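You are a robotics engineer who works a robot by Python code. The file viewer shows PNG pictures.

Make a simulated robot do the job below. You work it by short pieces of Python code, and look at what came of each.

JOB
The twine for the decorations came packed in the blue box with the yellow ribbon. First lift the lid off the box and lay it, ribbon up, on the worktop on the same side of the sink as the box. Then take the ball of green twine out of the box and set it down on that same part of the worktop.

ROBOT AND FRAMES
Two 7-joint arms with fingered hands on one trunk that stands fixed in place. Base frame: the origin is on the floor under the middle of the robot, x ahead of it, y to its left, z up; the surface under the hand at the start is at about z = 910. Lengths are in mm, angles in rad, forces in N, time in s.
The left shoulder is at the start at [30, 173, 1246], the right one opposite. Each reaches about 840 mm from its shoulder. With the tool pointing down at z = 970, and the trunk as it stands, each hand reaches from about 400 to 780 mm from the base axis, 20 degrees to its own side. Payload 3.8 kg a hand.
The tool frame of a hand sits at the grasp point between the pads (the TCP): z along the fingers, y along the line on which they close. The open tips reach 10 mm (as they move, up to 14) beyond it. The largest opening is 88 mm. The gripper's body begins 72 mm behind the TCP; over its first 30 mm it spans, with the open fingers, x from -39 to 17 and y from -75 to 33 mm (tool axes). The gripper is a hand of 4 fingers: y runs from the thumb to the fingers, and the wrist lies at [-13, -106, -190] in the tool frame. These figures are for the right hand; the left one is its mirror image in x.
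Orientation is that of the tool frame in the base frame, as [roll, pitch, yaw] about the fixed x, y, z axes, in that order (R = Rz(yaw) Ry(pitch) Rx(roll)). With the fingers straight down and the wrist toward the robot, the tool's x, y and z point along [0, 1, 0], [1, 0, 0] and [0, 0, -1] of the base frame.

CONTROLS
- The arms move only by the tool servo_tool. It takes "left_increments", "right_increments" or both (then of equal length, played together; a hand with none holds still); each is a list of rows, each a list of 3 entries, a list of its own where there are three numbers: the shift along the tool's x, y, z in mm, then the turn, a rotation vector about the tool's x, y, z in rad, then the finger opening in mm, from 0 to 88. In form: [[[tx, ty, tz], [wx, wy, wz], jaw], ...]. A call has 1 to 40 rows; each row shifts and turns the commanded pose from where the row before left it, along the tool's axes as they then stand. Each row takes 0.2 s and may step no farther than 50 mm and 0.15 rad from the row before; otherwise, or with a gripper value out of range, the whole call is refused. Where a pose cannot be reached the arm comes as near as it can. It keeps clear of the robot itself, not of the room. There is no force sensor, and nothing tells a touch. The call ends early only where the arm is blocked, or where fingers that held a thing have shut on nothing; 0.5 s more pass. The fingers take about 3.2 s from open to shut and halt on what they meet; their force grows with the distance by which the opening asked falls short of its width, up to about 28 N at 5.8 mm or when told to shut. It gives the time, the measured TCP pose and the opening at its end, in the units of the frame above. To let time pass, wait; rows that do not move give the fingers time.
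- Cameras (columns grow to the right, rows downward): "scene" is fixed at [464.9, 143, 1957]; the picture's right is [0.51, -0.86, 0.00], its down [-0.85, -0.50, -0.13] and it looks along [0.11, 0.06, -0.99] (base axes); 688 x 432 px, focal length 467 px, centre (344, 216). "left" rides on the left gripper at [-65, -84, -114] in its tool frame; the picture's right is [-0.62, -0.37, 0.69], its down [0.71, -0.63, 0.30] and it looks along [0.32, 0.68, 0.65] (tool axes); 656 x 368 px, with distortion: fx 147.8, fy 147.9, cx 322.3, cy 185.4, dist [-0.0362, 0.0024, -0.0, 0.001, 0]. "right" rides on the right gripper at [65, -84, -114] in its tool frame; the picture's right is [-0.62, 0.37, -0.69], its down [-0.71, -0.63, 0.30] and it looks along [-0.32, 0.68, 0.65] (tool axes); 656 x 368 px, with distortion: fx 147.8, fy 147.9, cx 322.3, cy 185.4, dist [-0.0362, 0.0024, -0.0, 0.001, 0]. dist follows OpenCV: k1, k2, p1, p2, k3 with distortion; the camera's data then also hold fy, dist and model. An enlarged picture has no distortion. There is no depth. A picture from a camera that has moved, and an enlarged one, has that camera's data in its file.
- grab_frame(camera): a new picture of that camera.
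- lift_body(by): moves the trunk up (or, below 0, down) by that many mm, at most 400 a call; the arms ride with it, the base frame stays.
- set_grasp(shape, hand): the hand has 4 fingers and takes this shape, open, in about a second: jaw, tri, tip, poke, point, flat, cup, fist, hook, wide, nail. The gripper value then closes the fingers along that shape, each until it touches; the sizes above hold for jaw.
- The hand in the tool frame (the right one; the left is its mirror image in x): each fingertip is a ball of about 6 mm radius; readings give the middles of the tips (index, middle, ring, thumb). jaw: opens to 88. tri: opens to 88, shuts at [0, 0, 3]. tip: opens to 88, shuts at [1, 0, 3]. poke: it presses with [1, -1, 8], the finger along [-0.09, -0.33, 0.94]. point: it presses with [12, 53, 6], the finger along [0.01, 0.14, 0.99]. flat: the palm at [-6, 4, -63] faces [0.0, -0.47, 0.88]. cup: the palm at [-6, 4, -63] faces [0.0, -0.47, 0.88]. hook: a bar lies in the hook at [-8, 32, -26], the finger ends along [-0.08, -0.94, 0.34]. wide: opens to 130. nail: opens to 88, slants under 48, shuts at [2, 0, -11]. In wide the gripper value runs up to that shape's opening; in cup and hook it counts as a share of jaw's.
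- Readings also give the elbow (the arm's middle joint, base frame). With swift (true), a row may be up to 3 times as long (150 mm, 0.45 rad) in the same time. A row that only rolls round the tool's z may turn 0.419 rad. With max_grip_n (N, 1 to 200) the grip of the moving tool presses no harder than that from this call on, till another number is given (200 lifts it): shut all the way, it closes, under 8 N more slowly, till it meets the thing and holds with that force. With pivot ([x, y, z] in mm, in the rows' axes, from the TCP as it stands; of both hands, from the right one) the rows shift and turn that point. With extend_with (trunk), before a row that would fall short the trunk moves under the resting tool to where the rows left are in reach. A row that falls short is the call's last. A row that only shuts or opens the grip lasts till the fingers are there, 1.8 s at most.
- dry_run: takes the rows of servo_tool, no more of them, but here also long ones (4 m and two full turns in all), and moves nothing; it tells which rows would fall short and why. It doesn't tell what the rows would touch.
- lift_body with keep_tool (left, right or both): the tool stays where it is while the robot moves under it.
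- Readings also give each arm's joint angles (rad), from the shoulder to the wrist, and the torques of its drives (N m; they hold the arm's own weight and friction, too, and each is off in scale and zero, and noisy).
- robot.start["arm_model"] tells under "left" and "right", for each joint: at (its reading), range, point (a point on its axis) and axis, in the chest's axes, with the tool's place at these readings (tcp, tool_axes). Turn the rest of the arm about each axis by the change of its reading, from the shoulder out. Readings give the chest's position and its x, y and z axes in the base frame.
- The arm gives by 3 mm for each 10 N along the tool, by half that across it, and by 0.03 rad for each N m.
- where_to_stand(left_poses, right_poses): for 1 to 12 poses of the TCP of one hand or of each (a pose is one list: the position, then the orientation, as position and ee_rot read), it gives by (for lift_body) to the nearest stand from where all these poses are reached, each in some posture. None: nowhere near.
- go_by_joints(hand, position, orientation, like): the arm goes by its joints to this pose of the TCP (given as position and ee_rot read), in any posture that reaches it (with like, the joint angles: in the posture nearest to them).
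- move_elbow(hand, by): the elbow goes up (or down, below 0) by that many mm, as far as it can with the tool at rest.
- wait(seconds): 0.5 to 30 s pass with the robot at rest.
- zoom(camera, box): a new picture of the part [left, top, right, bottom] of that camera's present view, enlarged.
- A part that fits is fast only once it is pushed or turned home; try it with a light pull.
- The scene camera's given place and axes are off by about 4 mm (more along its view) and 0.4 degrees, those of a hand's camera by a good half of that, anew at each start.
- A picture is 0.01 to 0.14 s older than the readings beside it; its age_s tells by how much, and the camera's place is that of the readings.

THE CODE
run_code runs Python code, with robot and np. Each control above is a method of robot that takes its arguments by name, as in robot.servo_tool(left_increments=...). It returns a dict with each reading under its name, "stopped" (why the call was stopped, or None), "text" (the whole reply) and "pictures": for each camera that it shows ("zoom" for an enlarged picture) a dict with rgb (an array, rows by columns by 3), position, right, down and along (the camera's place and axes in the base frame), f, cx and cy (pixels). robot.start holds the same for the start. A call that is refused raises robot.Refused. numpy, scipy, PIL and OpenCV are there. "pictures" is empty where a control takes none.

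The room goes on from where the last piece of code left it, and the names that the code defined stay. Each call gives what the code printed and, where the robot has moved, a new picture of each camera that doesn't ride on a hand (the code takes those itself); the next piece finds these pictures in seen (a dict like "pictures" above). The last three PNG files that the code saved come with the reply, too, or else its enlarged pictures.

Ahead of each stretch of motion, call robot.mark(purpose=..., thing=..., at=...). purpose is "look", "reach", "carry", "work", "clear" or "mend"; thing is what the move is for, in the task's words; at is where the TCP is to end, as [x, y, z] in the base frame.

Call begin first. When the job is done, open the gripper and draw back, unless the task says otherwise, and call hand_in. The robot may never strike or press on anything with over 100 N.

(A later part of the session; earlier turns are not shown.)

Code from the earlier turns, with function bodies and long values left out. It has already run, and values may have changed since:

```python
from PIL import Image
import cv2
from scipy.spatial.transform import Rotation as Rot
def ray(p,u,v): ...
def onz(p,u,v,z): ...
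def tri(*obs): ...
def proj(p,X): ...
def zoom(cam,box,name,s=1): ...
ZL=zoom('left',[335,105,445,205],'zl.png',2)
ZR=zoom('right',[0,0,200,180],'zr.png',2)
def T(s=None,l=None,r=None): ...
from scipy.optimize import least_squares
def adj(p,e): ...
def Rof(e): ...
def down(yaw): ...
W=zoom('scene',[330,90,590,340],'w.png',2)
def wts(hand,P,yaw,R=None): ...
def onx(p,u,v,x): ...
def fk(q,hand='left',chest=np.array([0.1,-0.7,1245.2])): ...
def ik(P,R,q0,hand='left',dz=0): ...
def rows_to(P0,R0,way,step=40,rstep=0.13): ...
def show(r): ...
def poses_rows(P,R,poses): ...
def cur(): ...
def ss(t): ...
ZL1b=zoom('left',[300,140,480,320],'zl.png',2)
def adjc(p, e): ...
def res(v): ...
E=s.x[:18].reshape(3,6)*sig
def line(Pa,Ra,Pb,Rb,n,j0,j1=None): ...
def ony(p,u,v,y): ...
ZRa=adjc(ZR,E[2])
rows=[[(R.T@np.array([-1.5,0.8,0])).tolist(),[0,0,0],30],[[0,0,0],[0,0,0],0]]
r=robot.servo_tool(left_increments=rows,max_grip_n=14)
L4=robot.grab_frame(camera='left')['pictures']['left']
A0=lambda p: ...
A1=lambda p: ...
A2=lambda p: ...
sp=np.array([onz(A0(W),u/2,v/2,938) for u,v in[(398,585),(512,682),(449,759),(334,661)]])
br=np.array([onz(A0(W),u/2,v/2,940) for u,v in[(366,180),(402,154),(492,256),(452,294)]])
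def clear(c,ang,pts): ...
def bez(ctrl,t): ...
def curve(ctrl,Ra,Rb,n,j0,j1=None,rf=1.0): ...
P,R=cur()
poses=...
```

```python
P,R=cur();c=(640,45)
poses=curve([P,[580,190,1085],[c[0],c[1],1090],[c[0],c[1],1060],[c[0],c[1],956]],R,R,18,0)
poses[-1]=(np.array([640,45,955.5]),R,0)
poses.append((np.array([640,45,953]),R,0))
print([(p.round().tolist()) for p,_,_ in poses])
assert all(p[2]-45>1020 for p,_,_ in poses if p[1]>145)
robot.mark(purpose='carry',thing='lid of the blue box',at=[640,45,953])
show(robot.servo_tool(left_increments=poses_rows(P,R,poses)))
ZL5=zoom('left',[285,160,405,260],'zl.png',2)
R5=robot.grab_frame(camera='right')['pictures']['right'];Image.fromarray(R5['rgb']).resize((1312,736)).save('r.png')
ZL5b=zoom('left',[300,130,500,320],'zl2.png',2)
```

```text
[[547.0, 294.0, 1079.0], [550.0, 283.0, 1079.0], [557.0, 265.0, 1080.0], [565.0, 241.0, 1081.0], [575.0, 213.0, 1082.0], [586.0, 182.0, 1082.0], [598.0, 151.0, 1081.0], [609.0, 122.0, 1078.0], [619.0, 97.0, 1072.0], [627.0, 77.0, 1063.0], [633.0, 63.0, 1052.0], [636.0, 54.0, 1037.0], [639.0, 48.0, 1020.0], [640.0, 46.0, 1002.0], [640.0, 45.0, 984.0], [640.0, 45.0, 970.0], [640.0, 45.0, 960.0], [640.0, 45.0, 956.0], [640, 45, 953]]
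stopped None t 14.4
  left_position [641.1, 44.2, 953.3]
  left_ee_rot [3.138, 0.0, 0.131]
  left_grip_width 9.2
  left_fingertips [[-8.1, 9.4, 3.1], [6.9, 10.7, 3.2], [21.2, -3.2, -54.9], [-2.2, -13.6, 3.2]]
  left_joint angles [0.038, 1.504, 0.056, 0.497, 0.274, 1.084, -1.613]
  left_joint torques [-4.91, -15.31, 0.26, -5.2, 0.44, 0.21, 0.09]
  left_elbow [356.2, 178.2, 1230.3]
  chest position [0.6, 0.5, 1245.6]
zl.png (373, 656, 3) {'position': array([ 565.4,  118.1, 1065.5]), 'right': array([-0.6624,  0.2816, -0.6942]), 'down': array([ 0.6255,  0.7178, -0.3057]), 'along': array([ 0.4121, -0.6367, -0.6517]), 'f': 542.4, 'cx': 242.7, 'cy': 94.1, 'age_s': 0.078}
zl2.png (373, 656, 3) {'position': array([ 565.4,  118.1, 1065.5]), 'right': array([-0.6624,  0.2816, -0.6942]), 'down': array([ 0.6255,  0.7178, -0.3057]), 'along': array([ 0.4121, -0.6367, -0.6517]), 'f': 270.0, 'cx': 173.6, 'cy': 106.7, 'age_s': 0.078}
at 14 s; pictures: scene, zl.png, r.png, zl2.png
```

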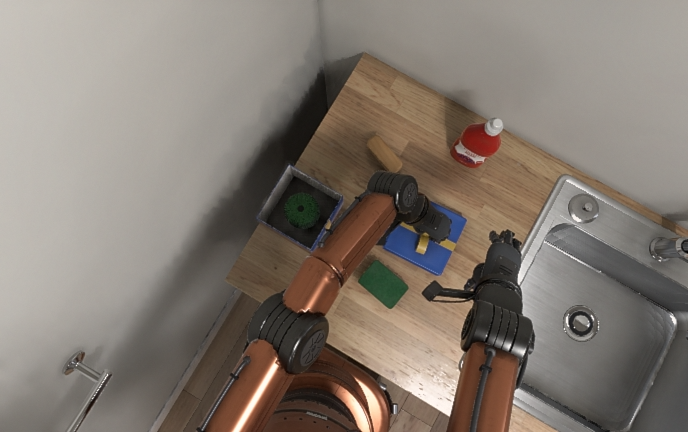

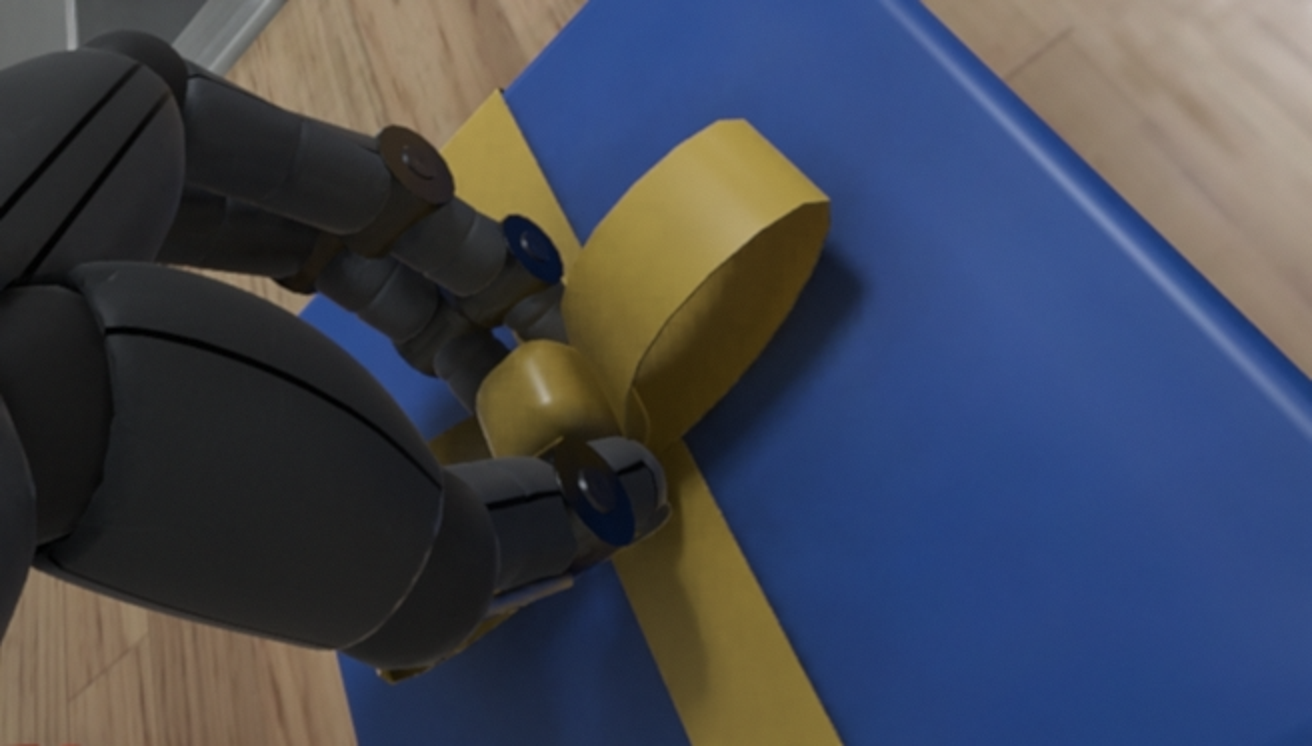

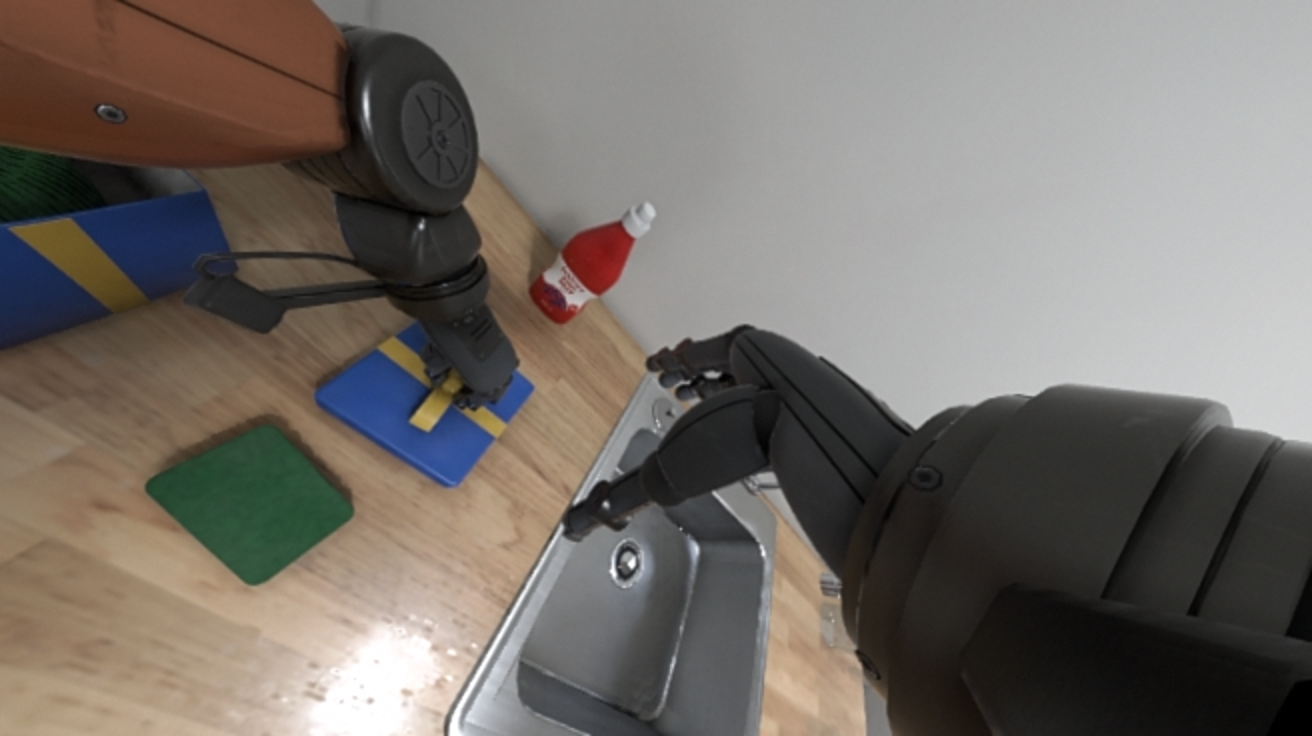

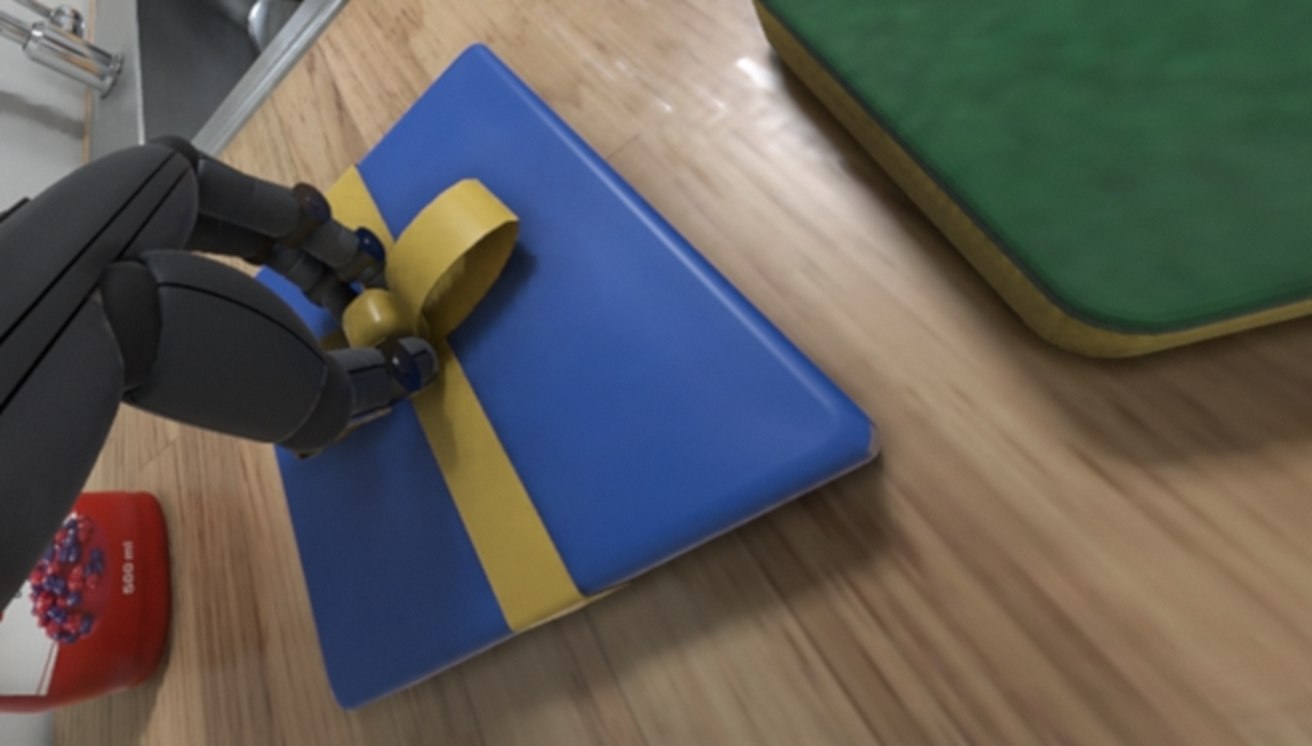

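```python
ZR5=zoom('right',[150,150,280,255],'zr.png',2)
ZS5=zoom('scene',[245,155,355,255],'zs.png',2)
g=lambda p,n,ga=.6:Image.fromarray((255*(p['rgb']/255.)**ga).astype('uint8')).resize((p['rgb'].shape[1]*2,p['rgb'].shape[0]*2),Image.BICUBIC).save(n)
g(ZS5,'zs.png')
ZR5b=zoom('right',[0,40,130,150],'zr2.png',2);g(ZR5b,'zr2.png')
```

```text
zr.png (373, 656, 3) {'position': array([ 522.4,   28.6, 1281.8]), 'right': array([ 0.3687, -0.6193,  0.6932]), 'down': array([-0.63  , -0.7148, -0.3035]), 'along': array([ 0.6835, -0.3248, -0.6538]), 'f': 495.1, 'cx': 706.3, 'cy': 125.1, 'age_s': 0.068}
zs.png (432, 688, 3) {'position': array([ 464.9,  143. , 1957. ]), 'right': array([ 0.5083, -0.8612,  0.    ]), 'down': array([-0.8544, -0.5043, -0.1253]), 'along': array([ 0.1079,  0.0637, -0.9921]), 'f': 2017.3, 'cx': 534.1, 'cy': 263.5, 'age_s': 0.076}
zr2.png (373, 656, 3) {'position': array([ 522.4,   28.6, 1281.8]), 'right': array([ 0.3687, -0.6193,  0.6932]), 'down': array([-0.63  , -0.7148, -0.3035]), 'along': array([ 0.6835, -0.3248, -0.6538]), 'f': 419.7, 'cx': 1093.2, 'cy': 480.4, 'age_s': 0.068}
at 14 s; pictures: zr.png, zs.png, zr2.png
```

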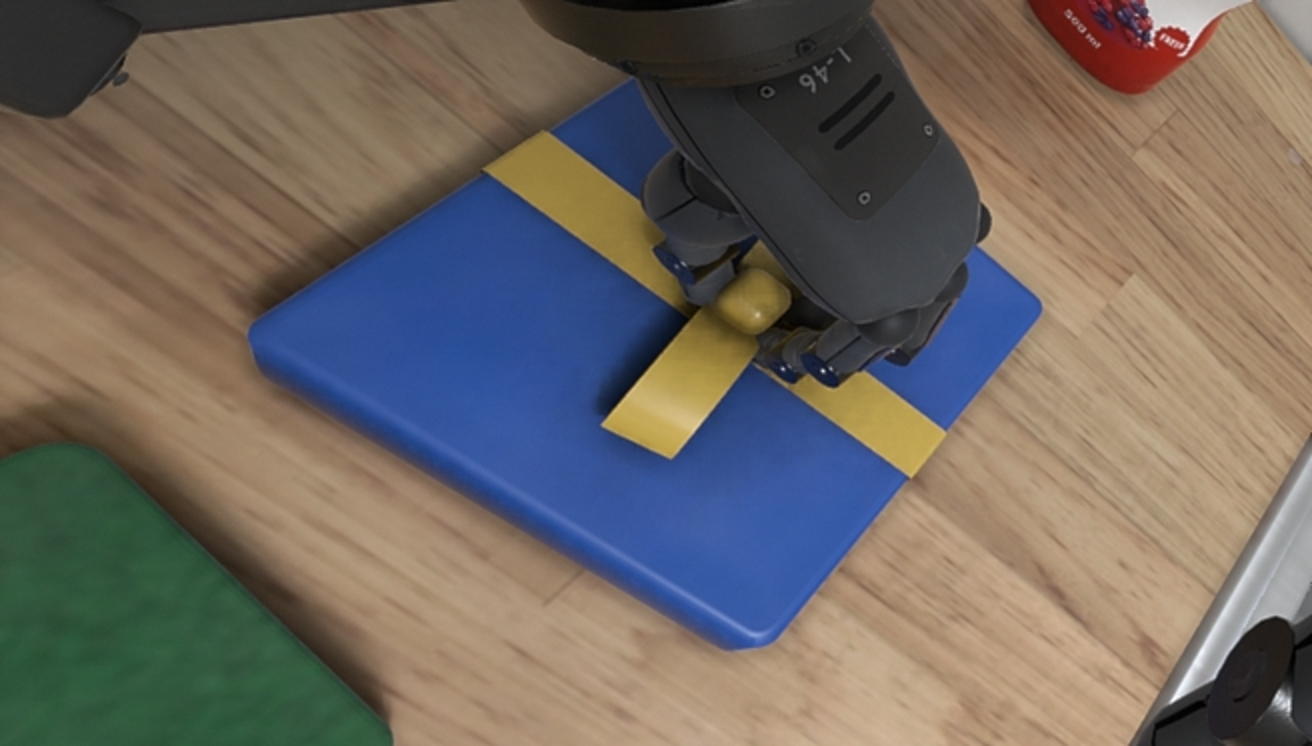

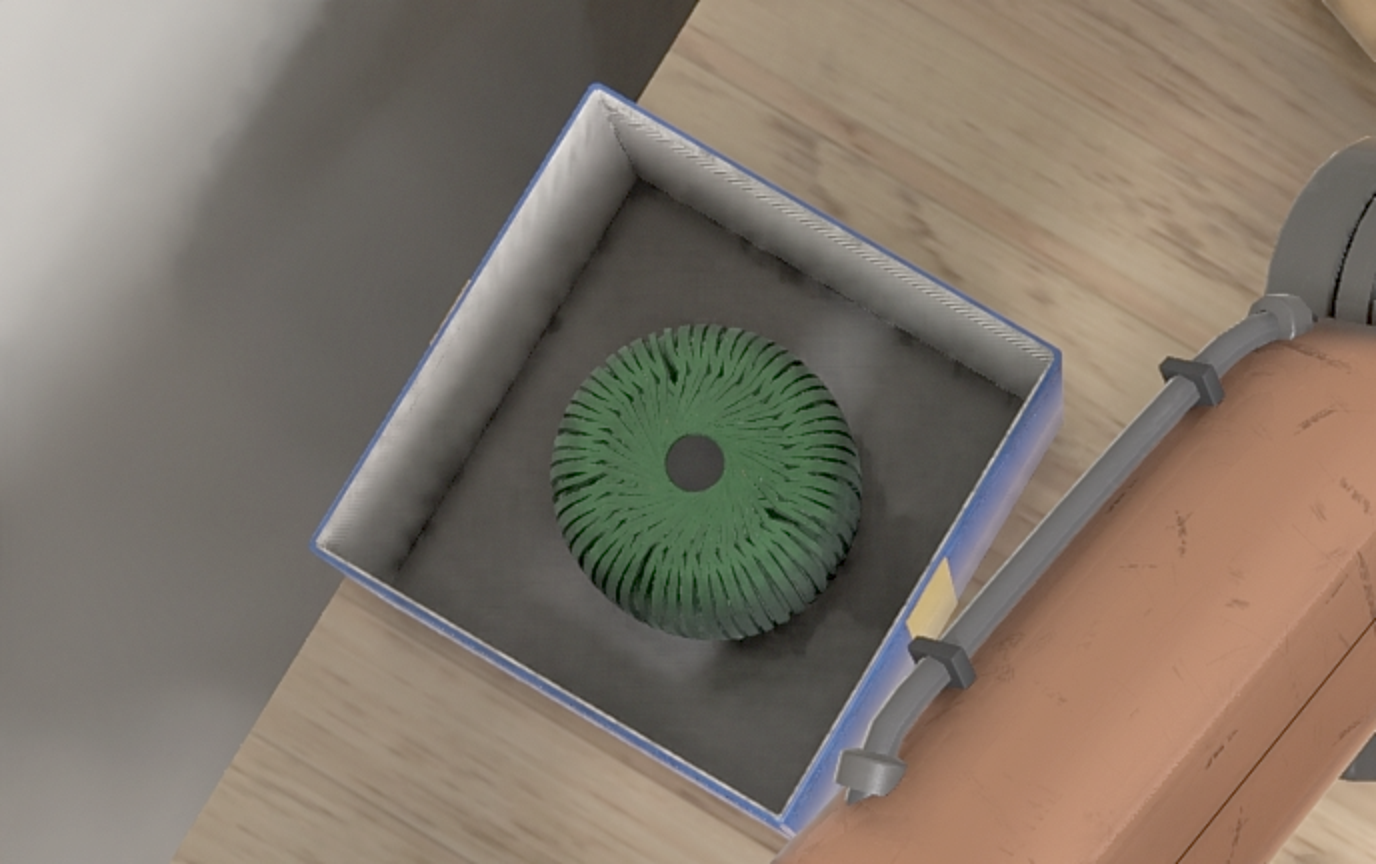

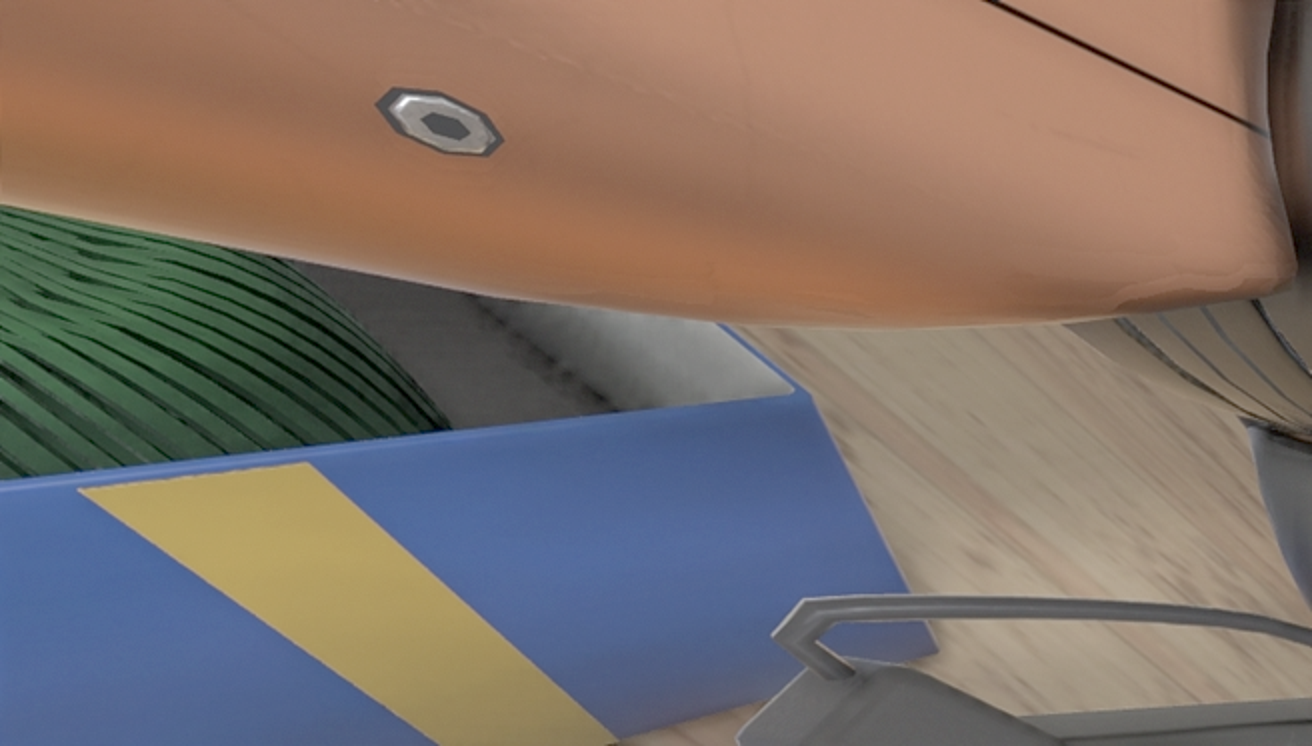

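```python
print('lid rib left near',tri((A2(ZR5),484/2,170/2),(A1(ZL5b),583/2,596/2)))
print('lid rib left far',tri((A2(ZR5),545/2,130/2),(A1(ZL5b),511/2,629/2)))
print('lid rib right near',tri((A2(ZR5),912/2,478/2),(A1(ZL5b),355/2,164/2)))
print('rim corner',tri((A0(ZS5),1061/2,352/2),(A2(ZR5b),806/2,390/2)))
print('ribbon top',tri((A0(ZS5),946/2,559/2),(A2(ZR5b),308/2,462/2)))
for u,v in[(595,83),(1062,352),(785,830),(308,546)]:print('rim',onz(A0(ZS5),u/2,v/2,1005).round(1))
for z in (912,920,930,940):print('floor corner',onz(A0(ZS5),638/2,178/2,z).round(1))
for z in (945,960,975,990):
    a=onz(A0(ZS5),551/2,478/2,z);b=onz(A0(ZS5),861/2,484/2,z);c=onz(A0(ZS5),703/2,323/2,z);d=onz(A0(ZS5),710/2,640/2,z)
    print(z,((a+b+c+d)/4).round(1),np.linalg.norm(a-b).round(1),np.linalg.norm(c-d).round(1),'hole',onz(A0(ZS5),695/2,462/2,z).round(1))
```

```text
lid rib left near (array([630.3, 114.5, 929.3]), [0.1, 0.1])
lid rib left far (array([647.9, 115.1, 932.7]), [0.2, 0.2])
lid rib right near (array([636.4, -29. , 935.1]), [0.7, 0.7])
rim corner (array([ 610.8,  233.1, 1006.1]), [0.1, 0.1])
ribbon top (array([ 554.6,  231.7, 1004.3]), [0.3, 0.3])
rim [ 611.1  363.2 1005. ]
rim [ 611.  233. 1005.]
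rim [ 480.   231.7 1005. ]
rim [ 480.7  363.8 1005. ]
floor corner [609.1 361.5 912. ]
floor corner [608.  359.9 920. ]
floor corner [606.6 357.8 930. ]
floor corner [605.3 355.7 940. ]
945 [546.4 299.5 945. ] 78.3 80.9 hole [549.1 304.4 945. ]
960 [545.2 297.2 960. ] 77.2 79.7 hole [547.9 302.  960. ]
975 [544.  294.9 975. ] 76.0 78.5 hole [546.7 299.7 975. ]
990 [542.9 292.6 990. ] 74.8 77.3 hole [545.4 297.3 990. ]
at 14 s; pictures: none, as the robot has not moved
```

```python
L5=robot.grab_frame(camera='left')['pictures']['left'];Image.fromarray(L5['rgb']).resize((1312,736)).save('l.png')
print(proj(L5,[607,-35,1190]))
# side view of the right hand (jaw, open) from the earlier picture, laid on its tool plane
def plane_view(p,O_,ex,ey,xr,yr,s,name):
    xs=np.arange(xr[0],xr[1],1/s);ys=np.arange(yr[0],yr[1],1/s);Xg,Yg=np.meshgrid(xs,ys)
    Pw=np.array(O_)+Xg[...,None]*np.array(ex)+Yg[...,None]*np.array(ey)
    uv=proj(p,Pw.reshape(-1,3));m=uv.reshape(2,*Xg.shape).astype('float32')
    im=cv2.remap(p['rgb'],m[0],m[1],cv2.INTER_CUBIC);im=(255*(im/255.)**.6).astype('uint8').copy()
    for x in range(xr[0],xr[1],10):
        cv2.line(im,(int((x-xr[0])*s),0),(int((x-xr[0])*s),im.shape[0]),(255,255,0) if x==0 else (90,160,255),1);cv2.putText(im,str(x),(int((x-xr[0])*s)+2,12),0,.4,(255,0,0))
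    for y in range(yr[0],yr[1],10):
        cv2.line(im,(0,int((y-yr[0])*s)),(im.shape[1],int((y-yr[0])*s)),(255,255,0) if y==0 else (90,160,255),1);cv2.putText(im,str(y),(2,int((y-yr[0])*s)-2),0,.4,(255,0,0))
    Image.fromarray(im).save(name)
plane_view(A1(L4),[607,-35,1169.5],[1,0,0],[0,0,-1],(-90,90),(-110,30),6,'side.png')
ZS6=zoom('scene',[470,215,540,300],'zs.png',2);g(ZS6,'zs.png')
```

```text
[-1544.22652266 -1268.37430686]
zs.png (432, 688, 3) {'position': array([ 464.9,  143. , 1957. ]), 'right': array([ 0.5083, -0.8612,  0.    ]), 'down': array([-0.8544, -0.5043, -0.1253]), 'along': array([ 0.1079,  0.0637, -0.9921]), 'f': 2373.3, 'cx': -474.3, 'cy': 5.1, 'age_s': 0.076}
at 14 s; pictures: l.png, side.png, zs.png
```

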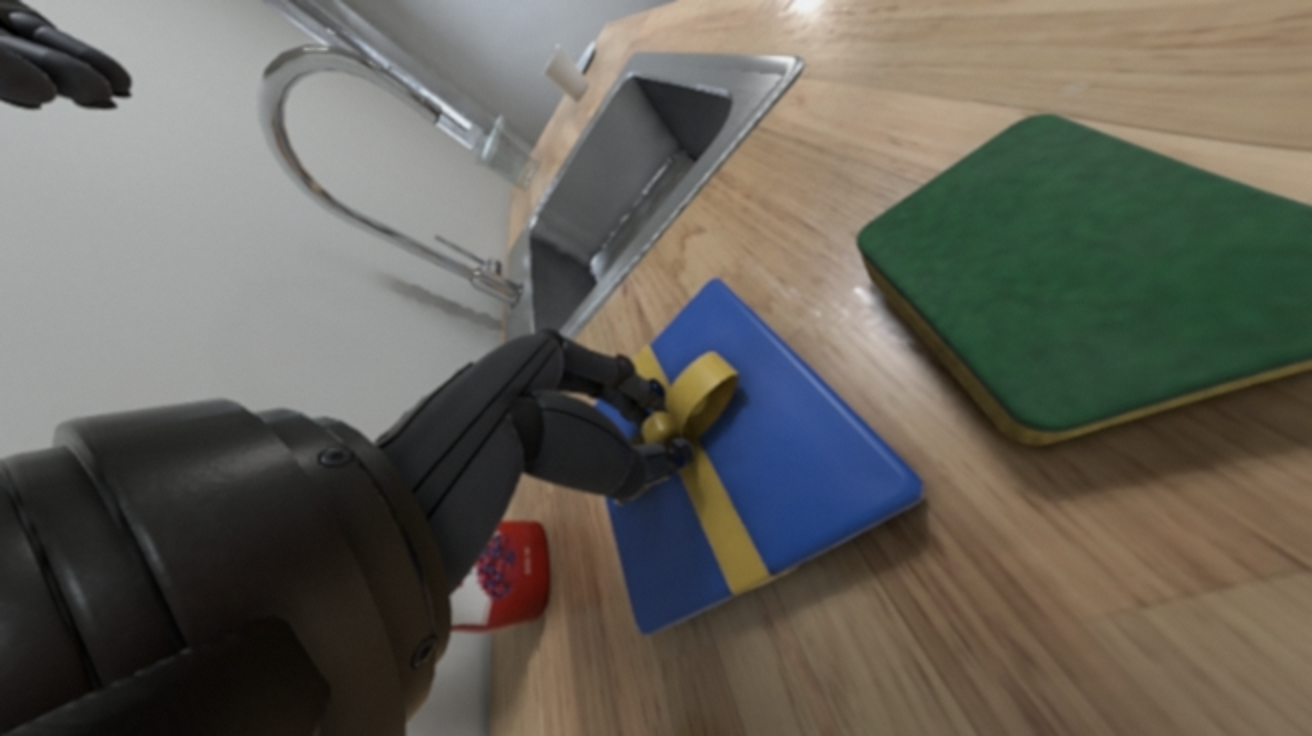

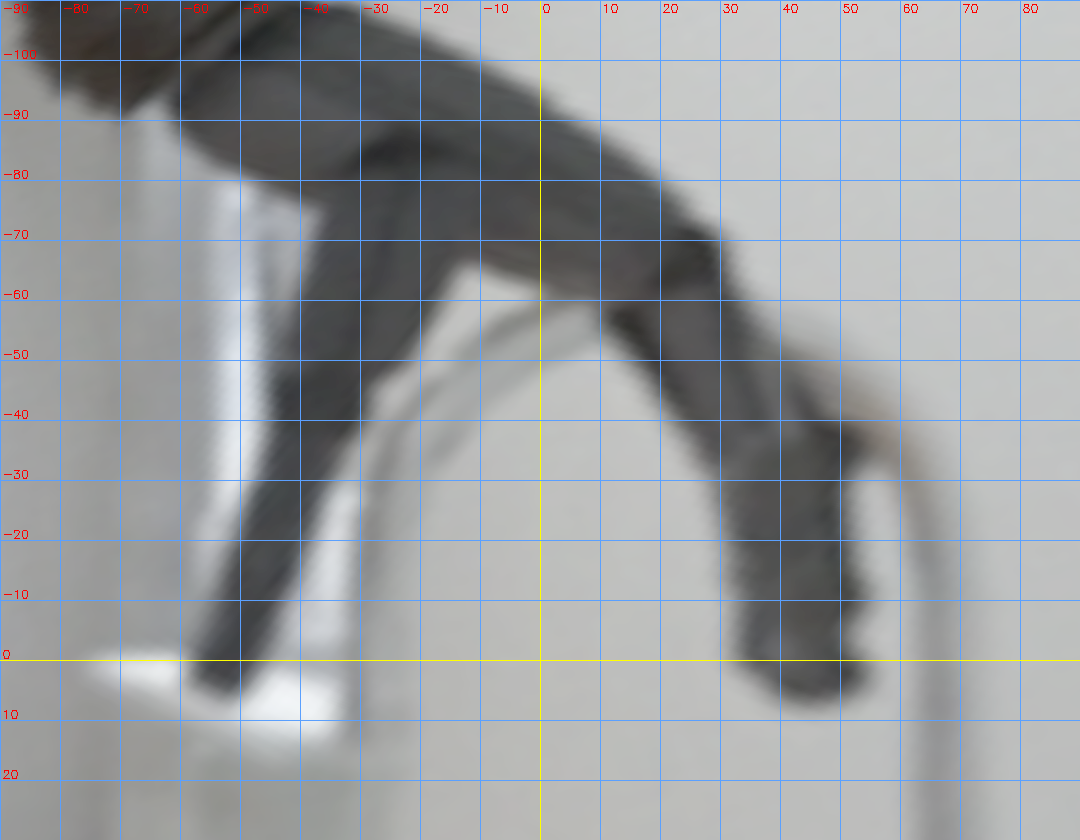

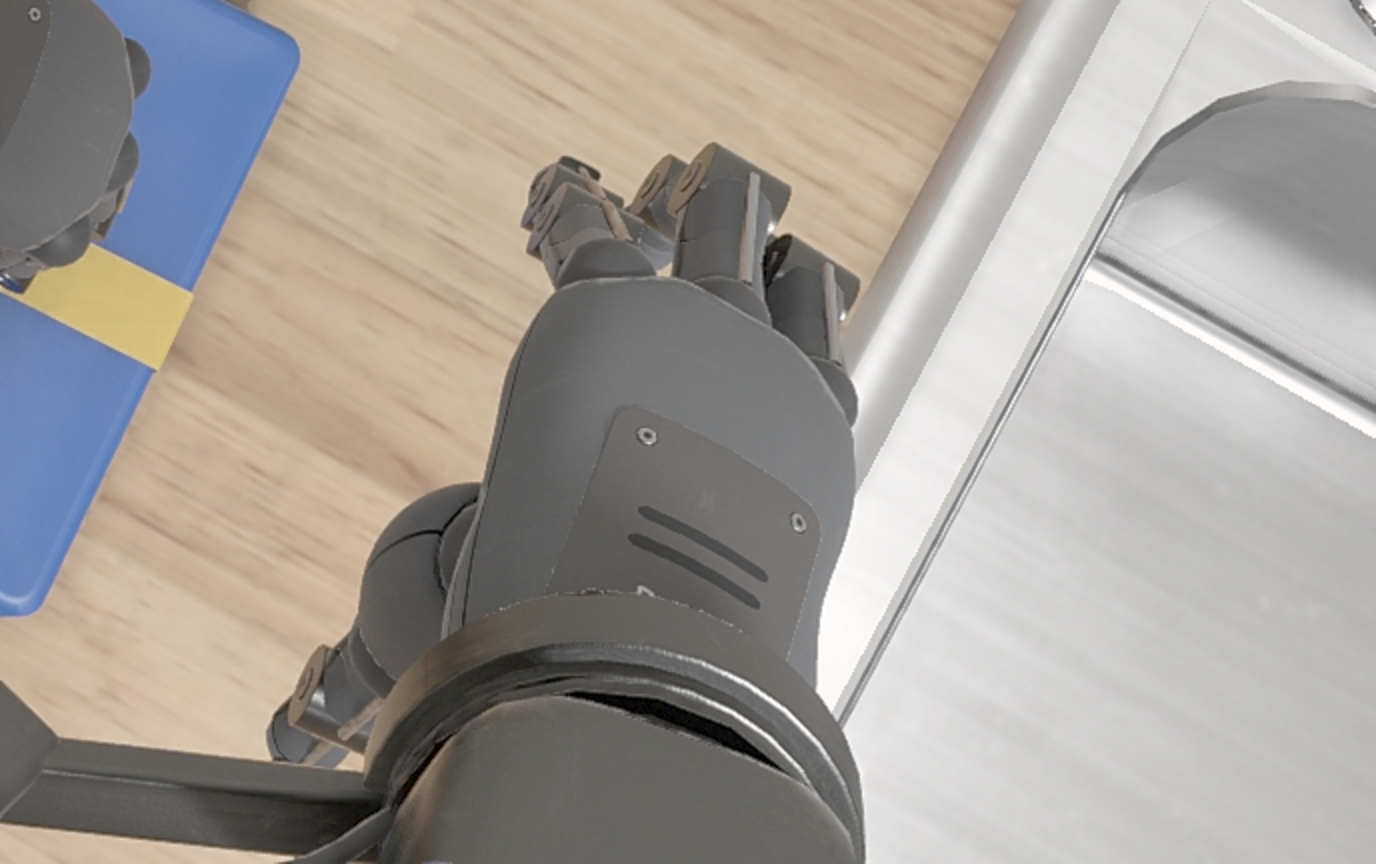

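```python
P,R=cur();YB=0.65;RB=down(YB)
BC=np.array([545.7,298,952]);pre=BC-RB@np.array([3,0,0]);pre[2]=1038
up=P+[0,0,30]
poses1=[(P,R,34),(P+[0,0,8],R,38),(up,R,43)]
poses2=curve([up,[640,45,1060],[610,130,1080],[pre[0],pre[1],1075],pre],R,RB,14,43,88,rf=.8)
print(robot.dry_run(left_increments=poses_rows(P,R,poses1+poses2))['text'])
print([p.round().tolist() for p,_,_ in poses2])
robot.mark(purpose='clear',thing='lid of the blue box',at=up.round().tolist())
r=robot.servo_tool(left_increments=poses_rows(P,R,poses1));show(r)
if r['stopped'] is None:
    robot.mark(purpose='reach',thing='ball of green twine',at=[float(pre[0]),float(pre[1]),958])
    r=robot.servo_tool(left_increments=poses_rows(*cur(),poses2));show(r)
    if r['stopped'] is None: show(robot.set_grasp(shape='jaw',hand='left'))
ZL7=zoom('left',[295,150,465,310],'zl.png',2);g(ZL7,'zl.png')
ZR7=zoom('right',[0,20,130,150],'zr.png',2);g(ZR7,'zr.png')
ZS7=zoom('scene',[245,155,355,255],'zs.png',2);g(ZS7,'zs.png')
```

```text
every row is in reach
left fingertips at the last pose, as now bent (base frame): [[541.0, 284.0, 1036.0], [554.0, 293.0, 1036.0], [557.0, 312.0, 1094.0], [532.0, 306.0, 1036.0]]
[[641.0, 44.0, 988.0], [640.0, 46.0, 999.0], [638.0, 52.0, 1015.0], [633.0, 64.0, 1032.0], [625.0, 86.0, 1047.0], [613.0, 117.0, 1058.0], [599.0, 155.0, 1065.0], [583.0, 196.0, 1067.0], [568.0, 234.0, 1065.0], [556.0, 264.0, 1060.0], [548.0, 284.0, 1053.0], [544.0, 293.0, 1046.0], [543.0, 296.0, 1040.0], [543.0, 296.0, 1038.0]]
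stopped None t 16.2
  left_position [641.2, 43.4, 983.8]
  left_ee_rot [3.138, -0.002, 0.131]
  left_grip_width 40.7
  left_fingertips [[-8.0, 27.5, 2.3], [7.2, 27.3, 2.7], [21.3, -5.8, -46.0], [0.4, -27.1, 2.9]]
  left_joint angles [0.023, 1.407, 0.059, 0.606, 0.271, 1.066, -1.593]
  left_joint torques [-4.96, -14.37, 0.47, -5.15, 0.45, 0.22, 0.06]
  left_elbow [353.0, 182.7, 1258.3]
  chest position [0.4, 0.5, 1245.7]
stopped None t 19.7
  left_position [541.9, 295.9, 1038.0]
  left_ee_rot [-3.138, -0.002, 0.647]
  left_grip_width 87.1
  left_fingertips [[-7.3, 48.0, 2.8], [6.7, 50.0, 3.1], [21.3, -5.8, -46.0], [-0.2, -49.7, 1.3]]
  left_joint angles [0.445, 0.749, 0.037, 1.478, 0.459, 0.691, -1.737]
  left_joint torques [-3.96, -13.24, 1.06, -4.25, 0.35, 0.21, 0.07]
  left_elbow [252.1, 346.2, 1408.6]
  chest position [0.9, -0.1, 1243.8]
stopped None t 20.6
  left_position [542.7, 295.5, 1038.1]
  left_ee_rot [-3.138, -0.002, 0.647]
  left_grip_width 87.3
  left_fingertips [[-4.7, 48.1, 3.6], [8.8, 50.1, 4.1], [23.2, 44.1, 2.0], [-0.2, -49.7, 1.3]]
  left_joint angles [0.445, 0.749, 0.035, 1.478, 0.457, 0.693, -1.735]
  left_joint torques [-3.8, -12.65, 1.03, -4.34, 0.42, 0.2, 0.01]
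  left_elbow [252.1, 346.2, 1408.6]
  chest position [0.9, -0.2, 1243.8]
zl.png (373, 656, 3) {'position': array([ 442.4,  321.2, 1151.9]), 'right': array([-0.7195, -0.0782, -0.6901]), 'down': array([ 0.187 ,  0.9351, -0.3009]), 'along': array([ 0.6688, -0.3455, -0.6582]), 'f': 327.1, 'cx': 192.1, 'cy': 80.9, 'age_s': 0.086}
zr.png (373, 656, 3) {'position': array([ 522.4,   28.7, 1281.8]), 'right': array([ 0.3688, -0.6192,  0.6933]), 'down': array([-0.63  , -0.7148, -0.3034]), 'along': array([ 0.6835, -0.3249, -0.6538]), 'f': 356.9, 'cx': 929.6, 'cy': 464.3, 'age_s': 0.077}
zs.png (432, 688, 3) {'position': array([ 464.9,  143. , 1957. ]), 'right': array([ 0.5083, -0.8612,  0.    ]), 'down': array([-0.8544, -0.5043, -0.1253]), 'along': array([ 0.1079,  0.0637, -0.9921]), 'f': 2017.3, 'cx': 534.1, 'cy': 263.5, 'age_s': 0.084}
at 21 s; pictures: scene, zl.png, zr.png, zs.png
```

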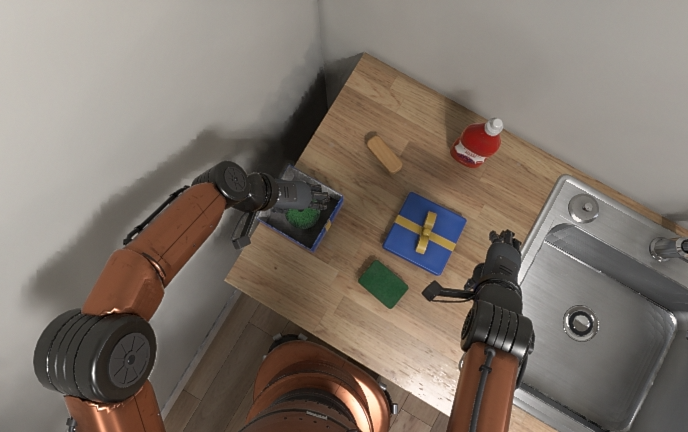

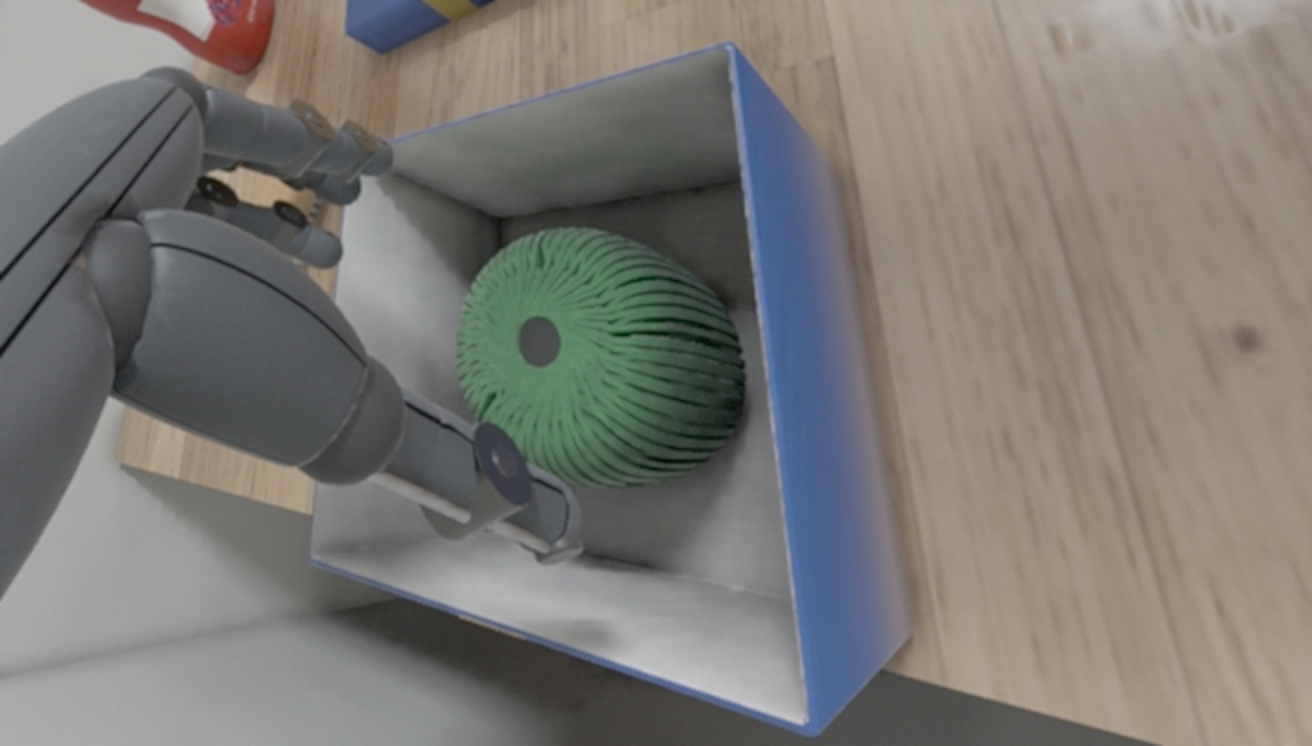

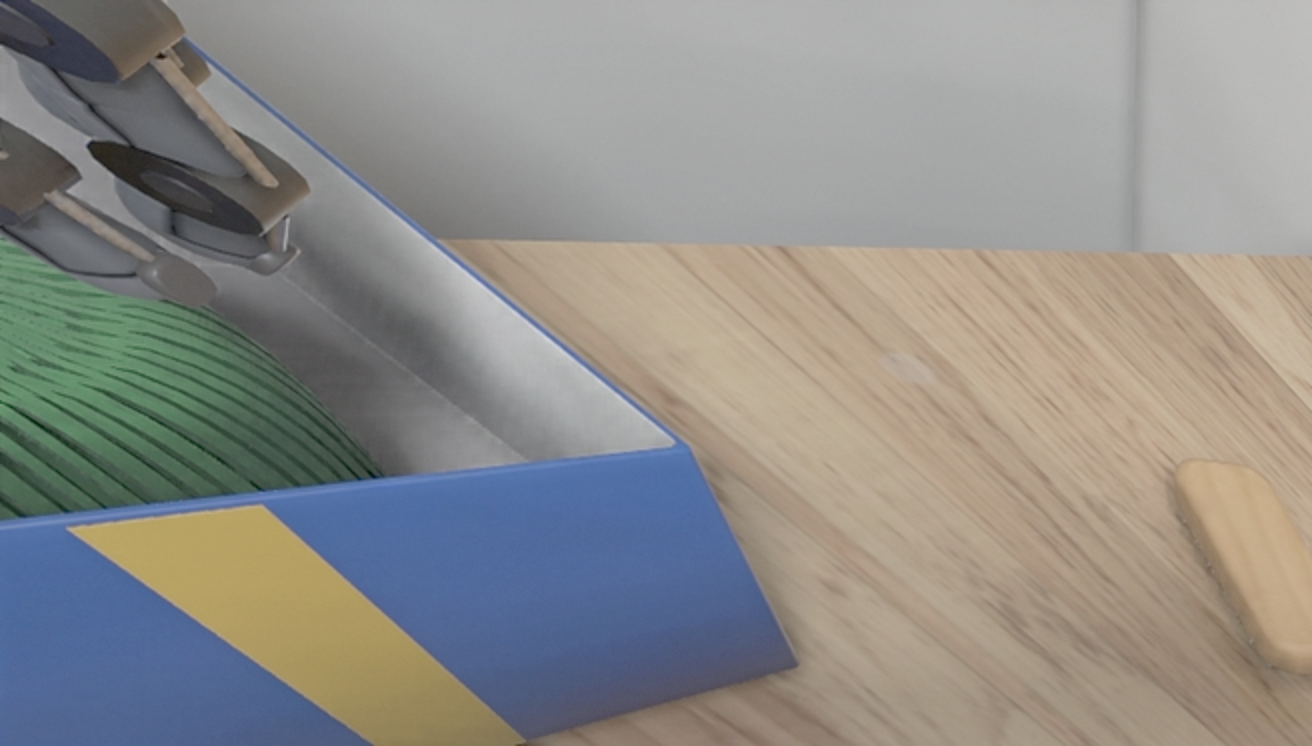

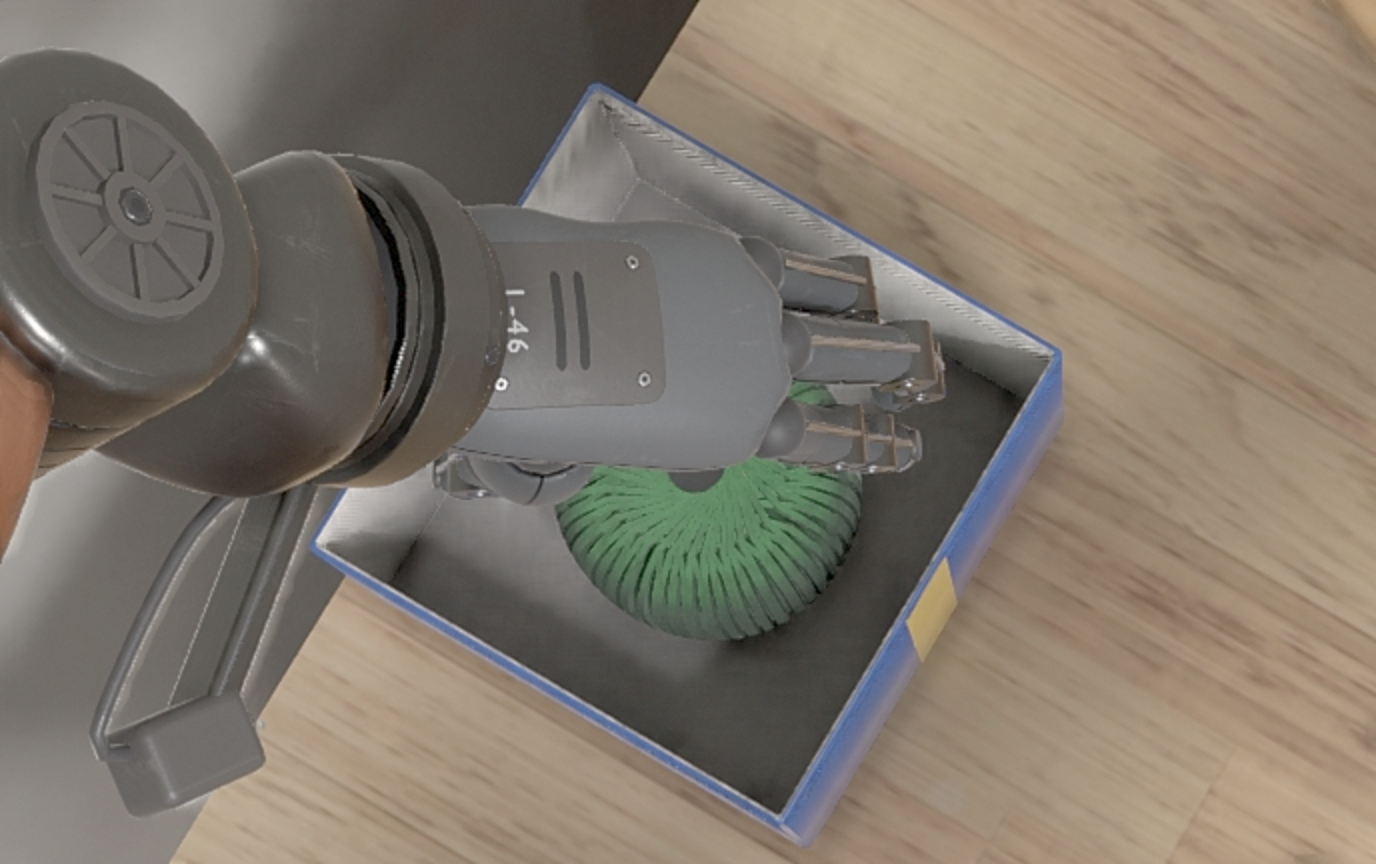

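```python
print('hole',tri((A0(ZS5),695/2,462/2),(A1(ZL7),539/2,341/2)))
print('rim',tri((A0(ZS5),308/2,546/2),(A1(ZL7),812/2,733/2)),tri((A0(ZS5),785/2,830/2),(A1(ZL7),732/2,43/2)),tri((A0(ZS5),595/2,83/2),(A1(ZL7),309/2,563/2)))
print('floor',onz(A1(ZL7),499/2,218/2,912))
silL=[(457,345),(463,305),(485,266),(520,238),(570,227),(620,235),(670,260),(712,291),(737,330),(746,375),(738,425),(700,465),(650,483),(600,488),(470,408)]
silS=[(551,478),(861,484),(703,323),(710,640),(594,368),(816,370),(820,590),(598,592)]
def minF(p,u,v,x):
    o,d=ray(p,u/2,v/2);t0=(x[:3]-o)@d;Q=o+np.linspace(t0-50,t0+50,400)[:,None]*d-x[:3]
    F=((np.hypot(Q[:,0],Q[:,1])/x[3])**x[5]+(abs(Q[:,2])/x[4])**x[5])**(1/x[5]);return (F.min()-1)*38
f=lambda x:[minF(A1(ZL7),u,v,x) for u,v in silL]+[minF(A0(ZS5),u,v,x) for u,v in silS]+[(x[2]-x[4]-912)*.3]
s=least_squares(f,[546,298,950,38,37,2.7]);print(s.x.round(1),np.round(s.fun,1))
BF=s.x
```

```text
hole (array([545.8, 298.1, 983.4]), [0.3, 0.3])
rim (array([ 480.8,  362.5, 1008.2]), [0.6, 0.6]) (array([ 480.9,  232.2, 1002.9]), [1.0, 1.0]) (array([ 611.3,  363.7, 1003.6]), [0.2, 0.2])
floor [610.09637956 234.39750803 912.        ]
[545.7 298.  948.9  37.9  36.9   4.2] [-0.2  0.2  0.1  0.1 -0.3  0.  -0.3  0.1  0.1 -0.   0.5 -0.4 -0.6 -0.1
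 -0.3 -0.2 -0.1  0.2  0.1  0.1  0.6 -0.7  0.8 -0. ]
at 21 s; pictures: none, as the robot has not moved
```

```python
P,R=cur()
GB=np.array([545.7,298,0])-RB@np.array([3,0,0]);GB[2]=965
robot.mark(purpose='reach',thing='ball of green twine',at=GB.round(1).tolist())
show(robot.servo_tool(left_increments=poses_rows(P,R,line(P,R,GB+[-0.7,0.5,0],R,8,88))))
ZL8=zoom('left',[285,140,455,300],'zl.png',2);g(ZL8,'zl.png')
ZS8=zoom('scene',[245,155,355,255],'zs.png',2);g(ZS8,'zs.png')
```

```text
stopped None t 22.7
  left_position [541.2, 297.9, 966.8]
  left_ee_rot [-3.138, -0.002, 0.647]
  left_grip_width 87.7
  left_fingertips [[-5.2, 49.0, 2.4], [8.8, 50.1, 4.1], [22.4, 50.6, 0.0], [-0.2, -49.7, 1.3]]
  left_joint angles [0.504, 0.902, 0.058, 1.438, 0.506, 0.606, -1.857]
  left_joint torques [-3.73, -13.26, 1.31, -3.75, 0.41, 0.18, -0.02]
  left_elbow [273.1, 356.8, 1360.7]
  chest position [0.9, -0.2, 1244.2]
zl.png (373, 656, 3) {'position': array([ 439.7,  324.4, 1080.1]), 'right': array([-0.7189, -0.0781, -0.6908]), 'down': array([ 0.1879,  0.9348, -0.3014]), 'along': array([ 0.6692, -0.3465, -0.6574]), 'f': 329.8, 'cx': 215.4, 'cy': 104.4, 'age_s': 0.083}
zs.png (432, 688, 3) {'position': array([ 464.9,  143. , 1957. ]), 'right': array([ 0.5083, -0.8612,  0.    ]), 'down': array([-0.8544, -0.5043, -0.1253]), 'along': array([ 0.1079,  0.0637, -0.9921]), 'f': 2017.3, 'cx': 534.1, 'cy': 263.5, 'age_s': 0.081}
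at 23 s; pictures: scene, zl.png, zs.png
```

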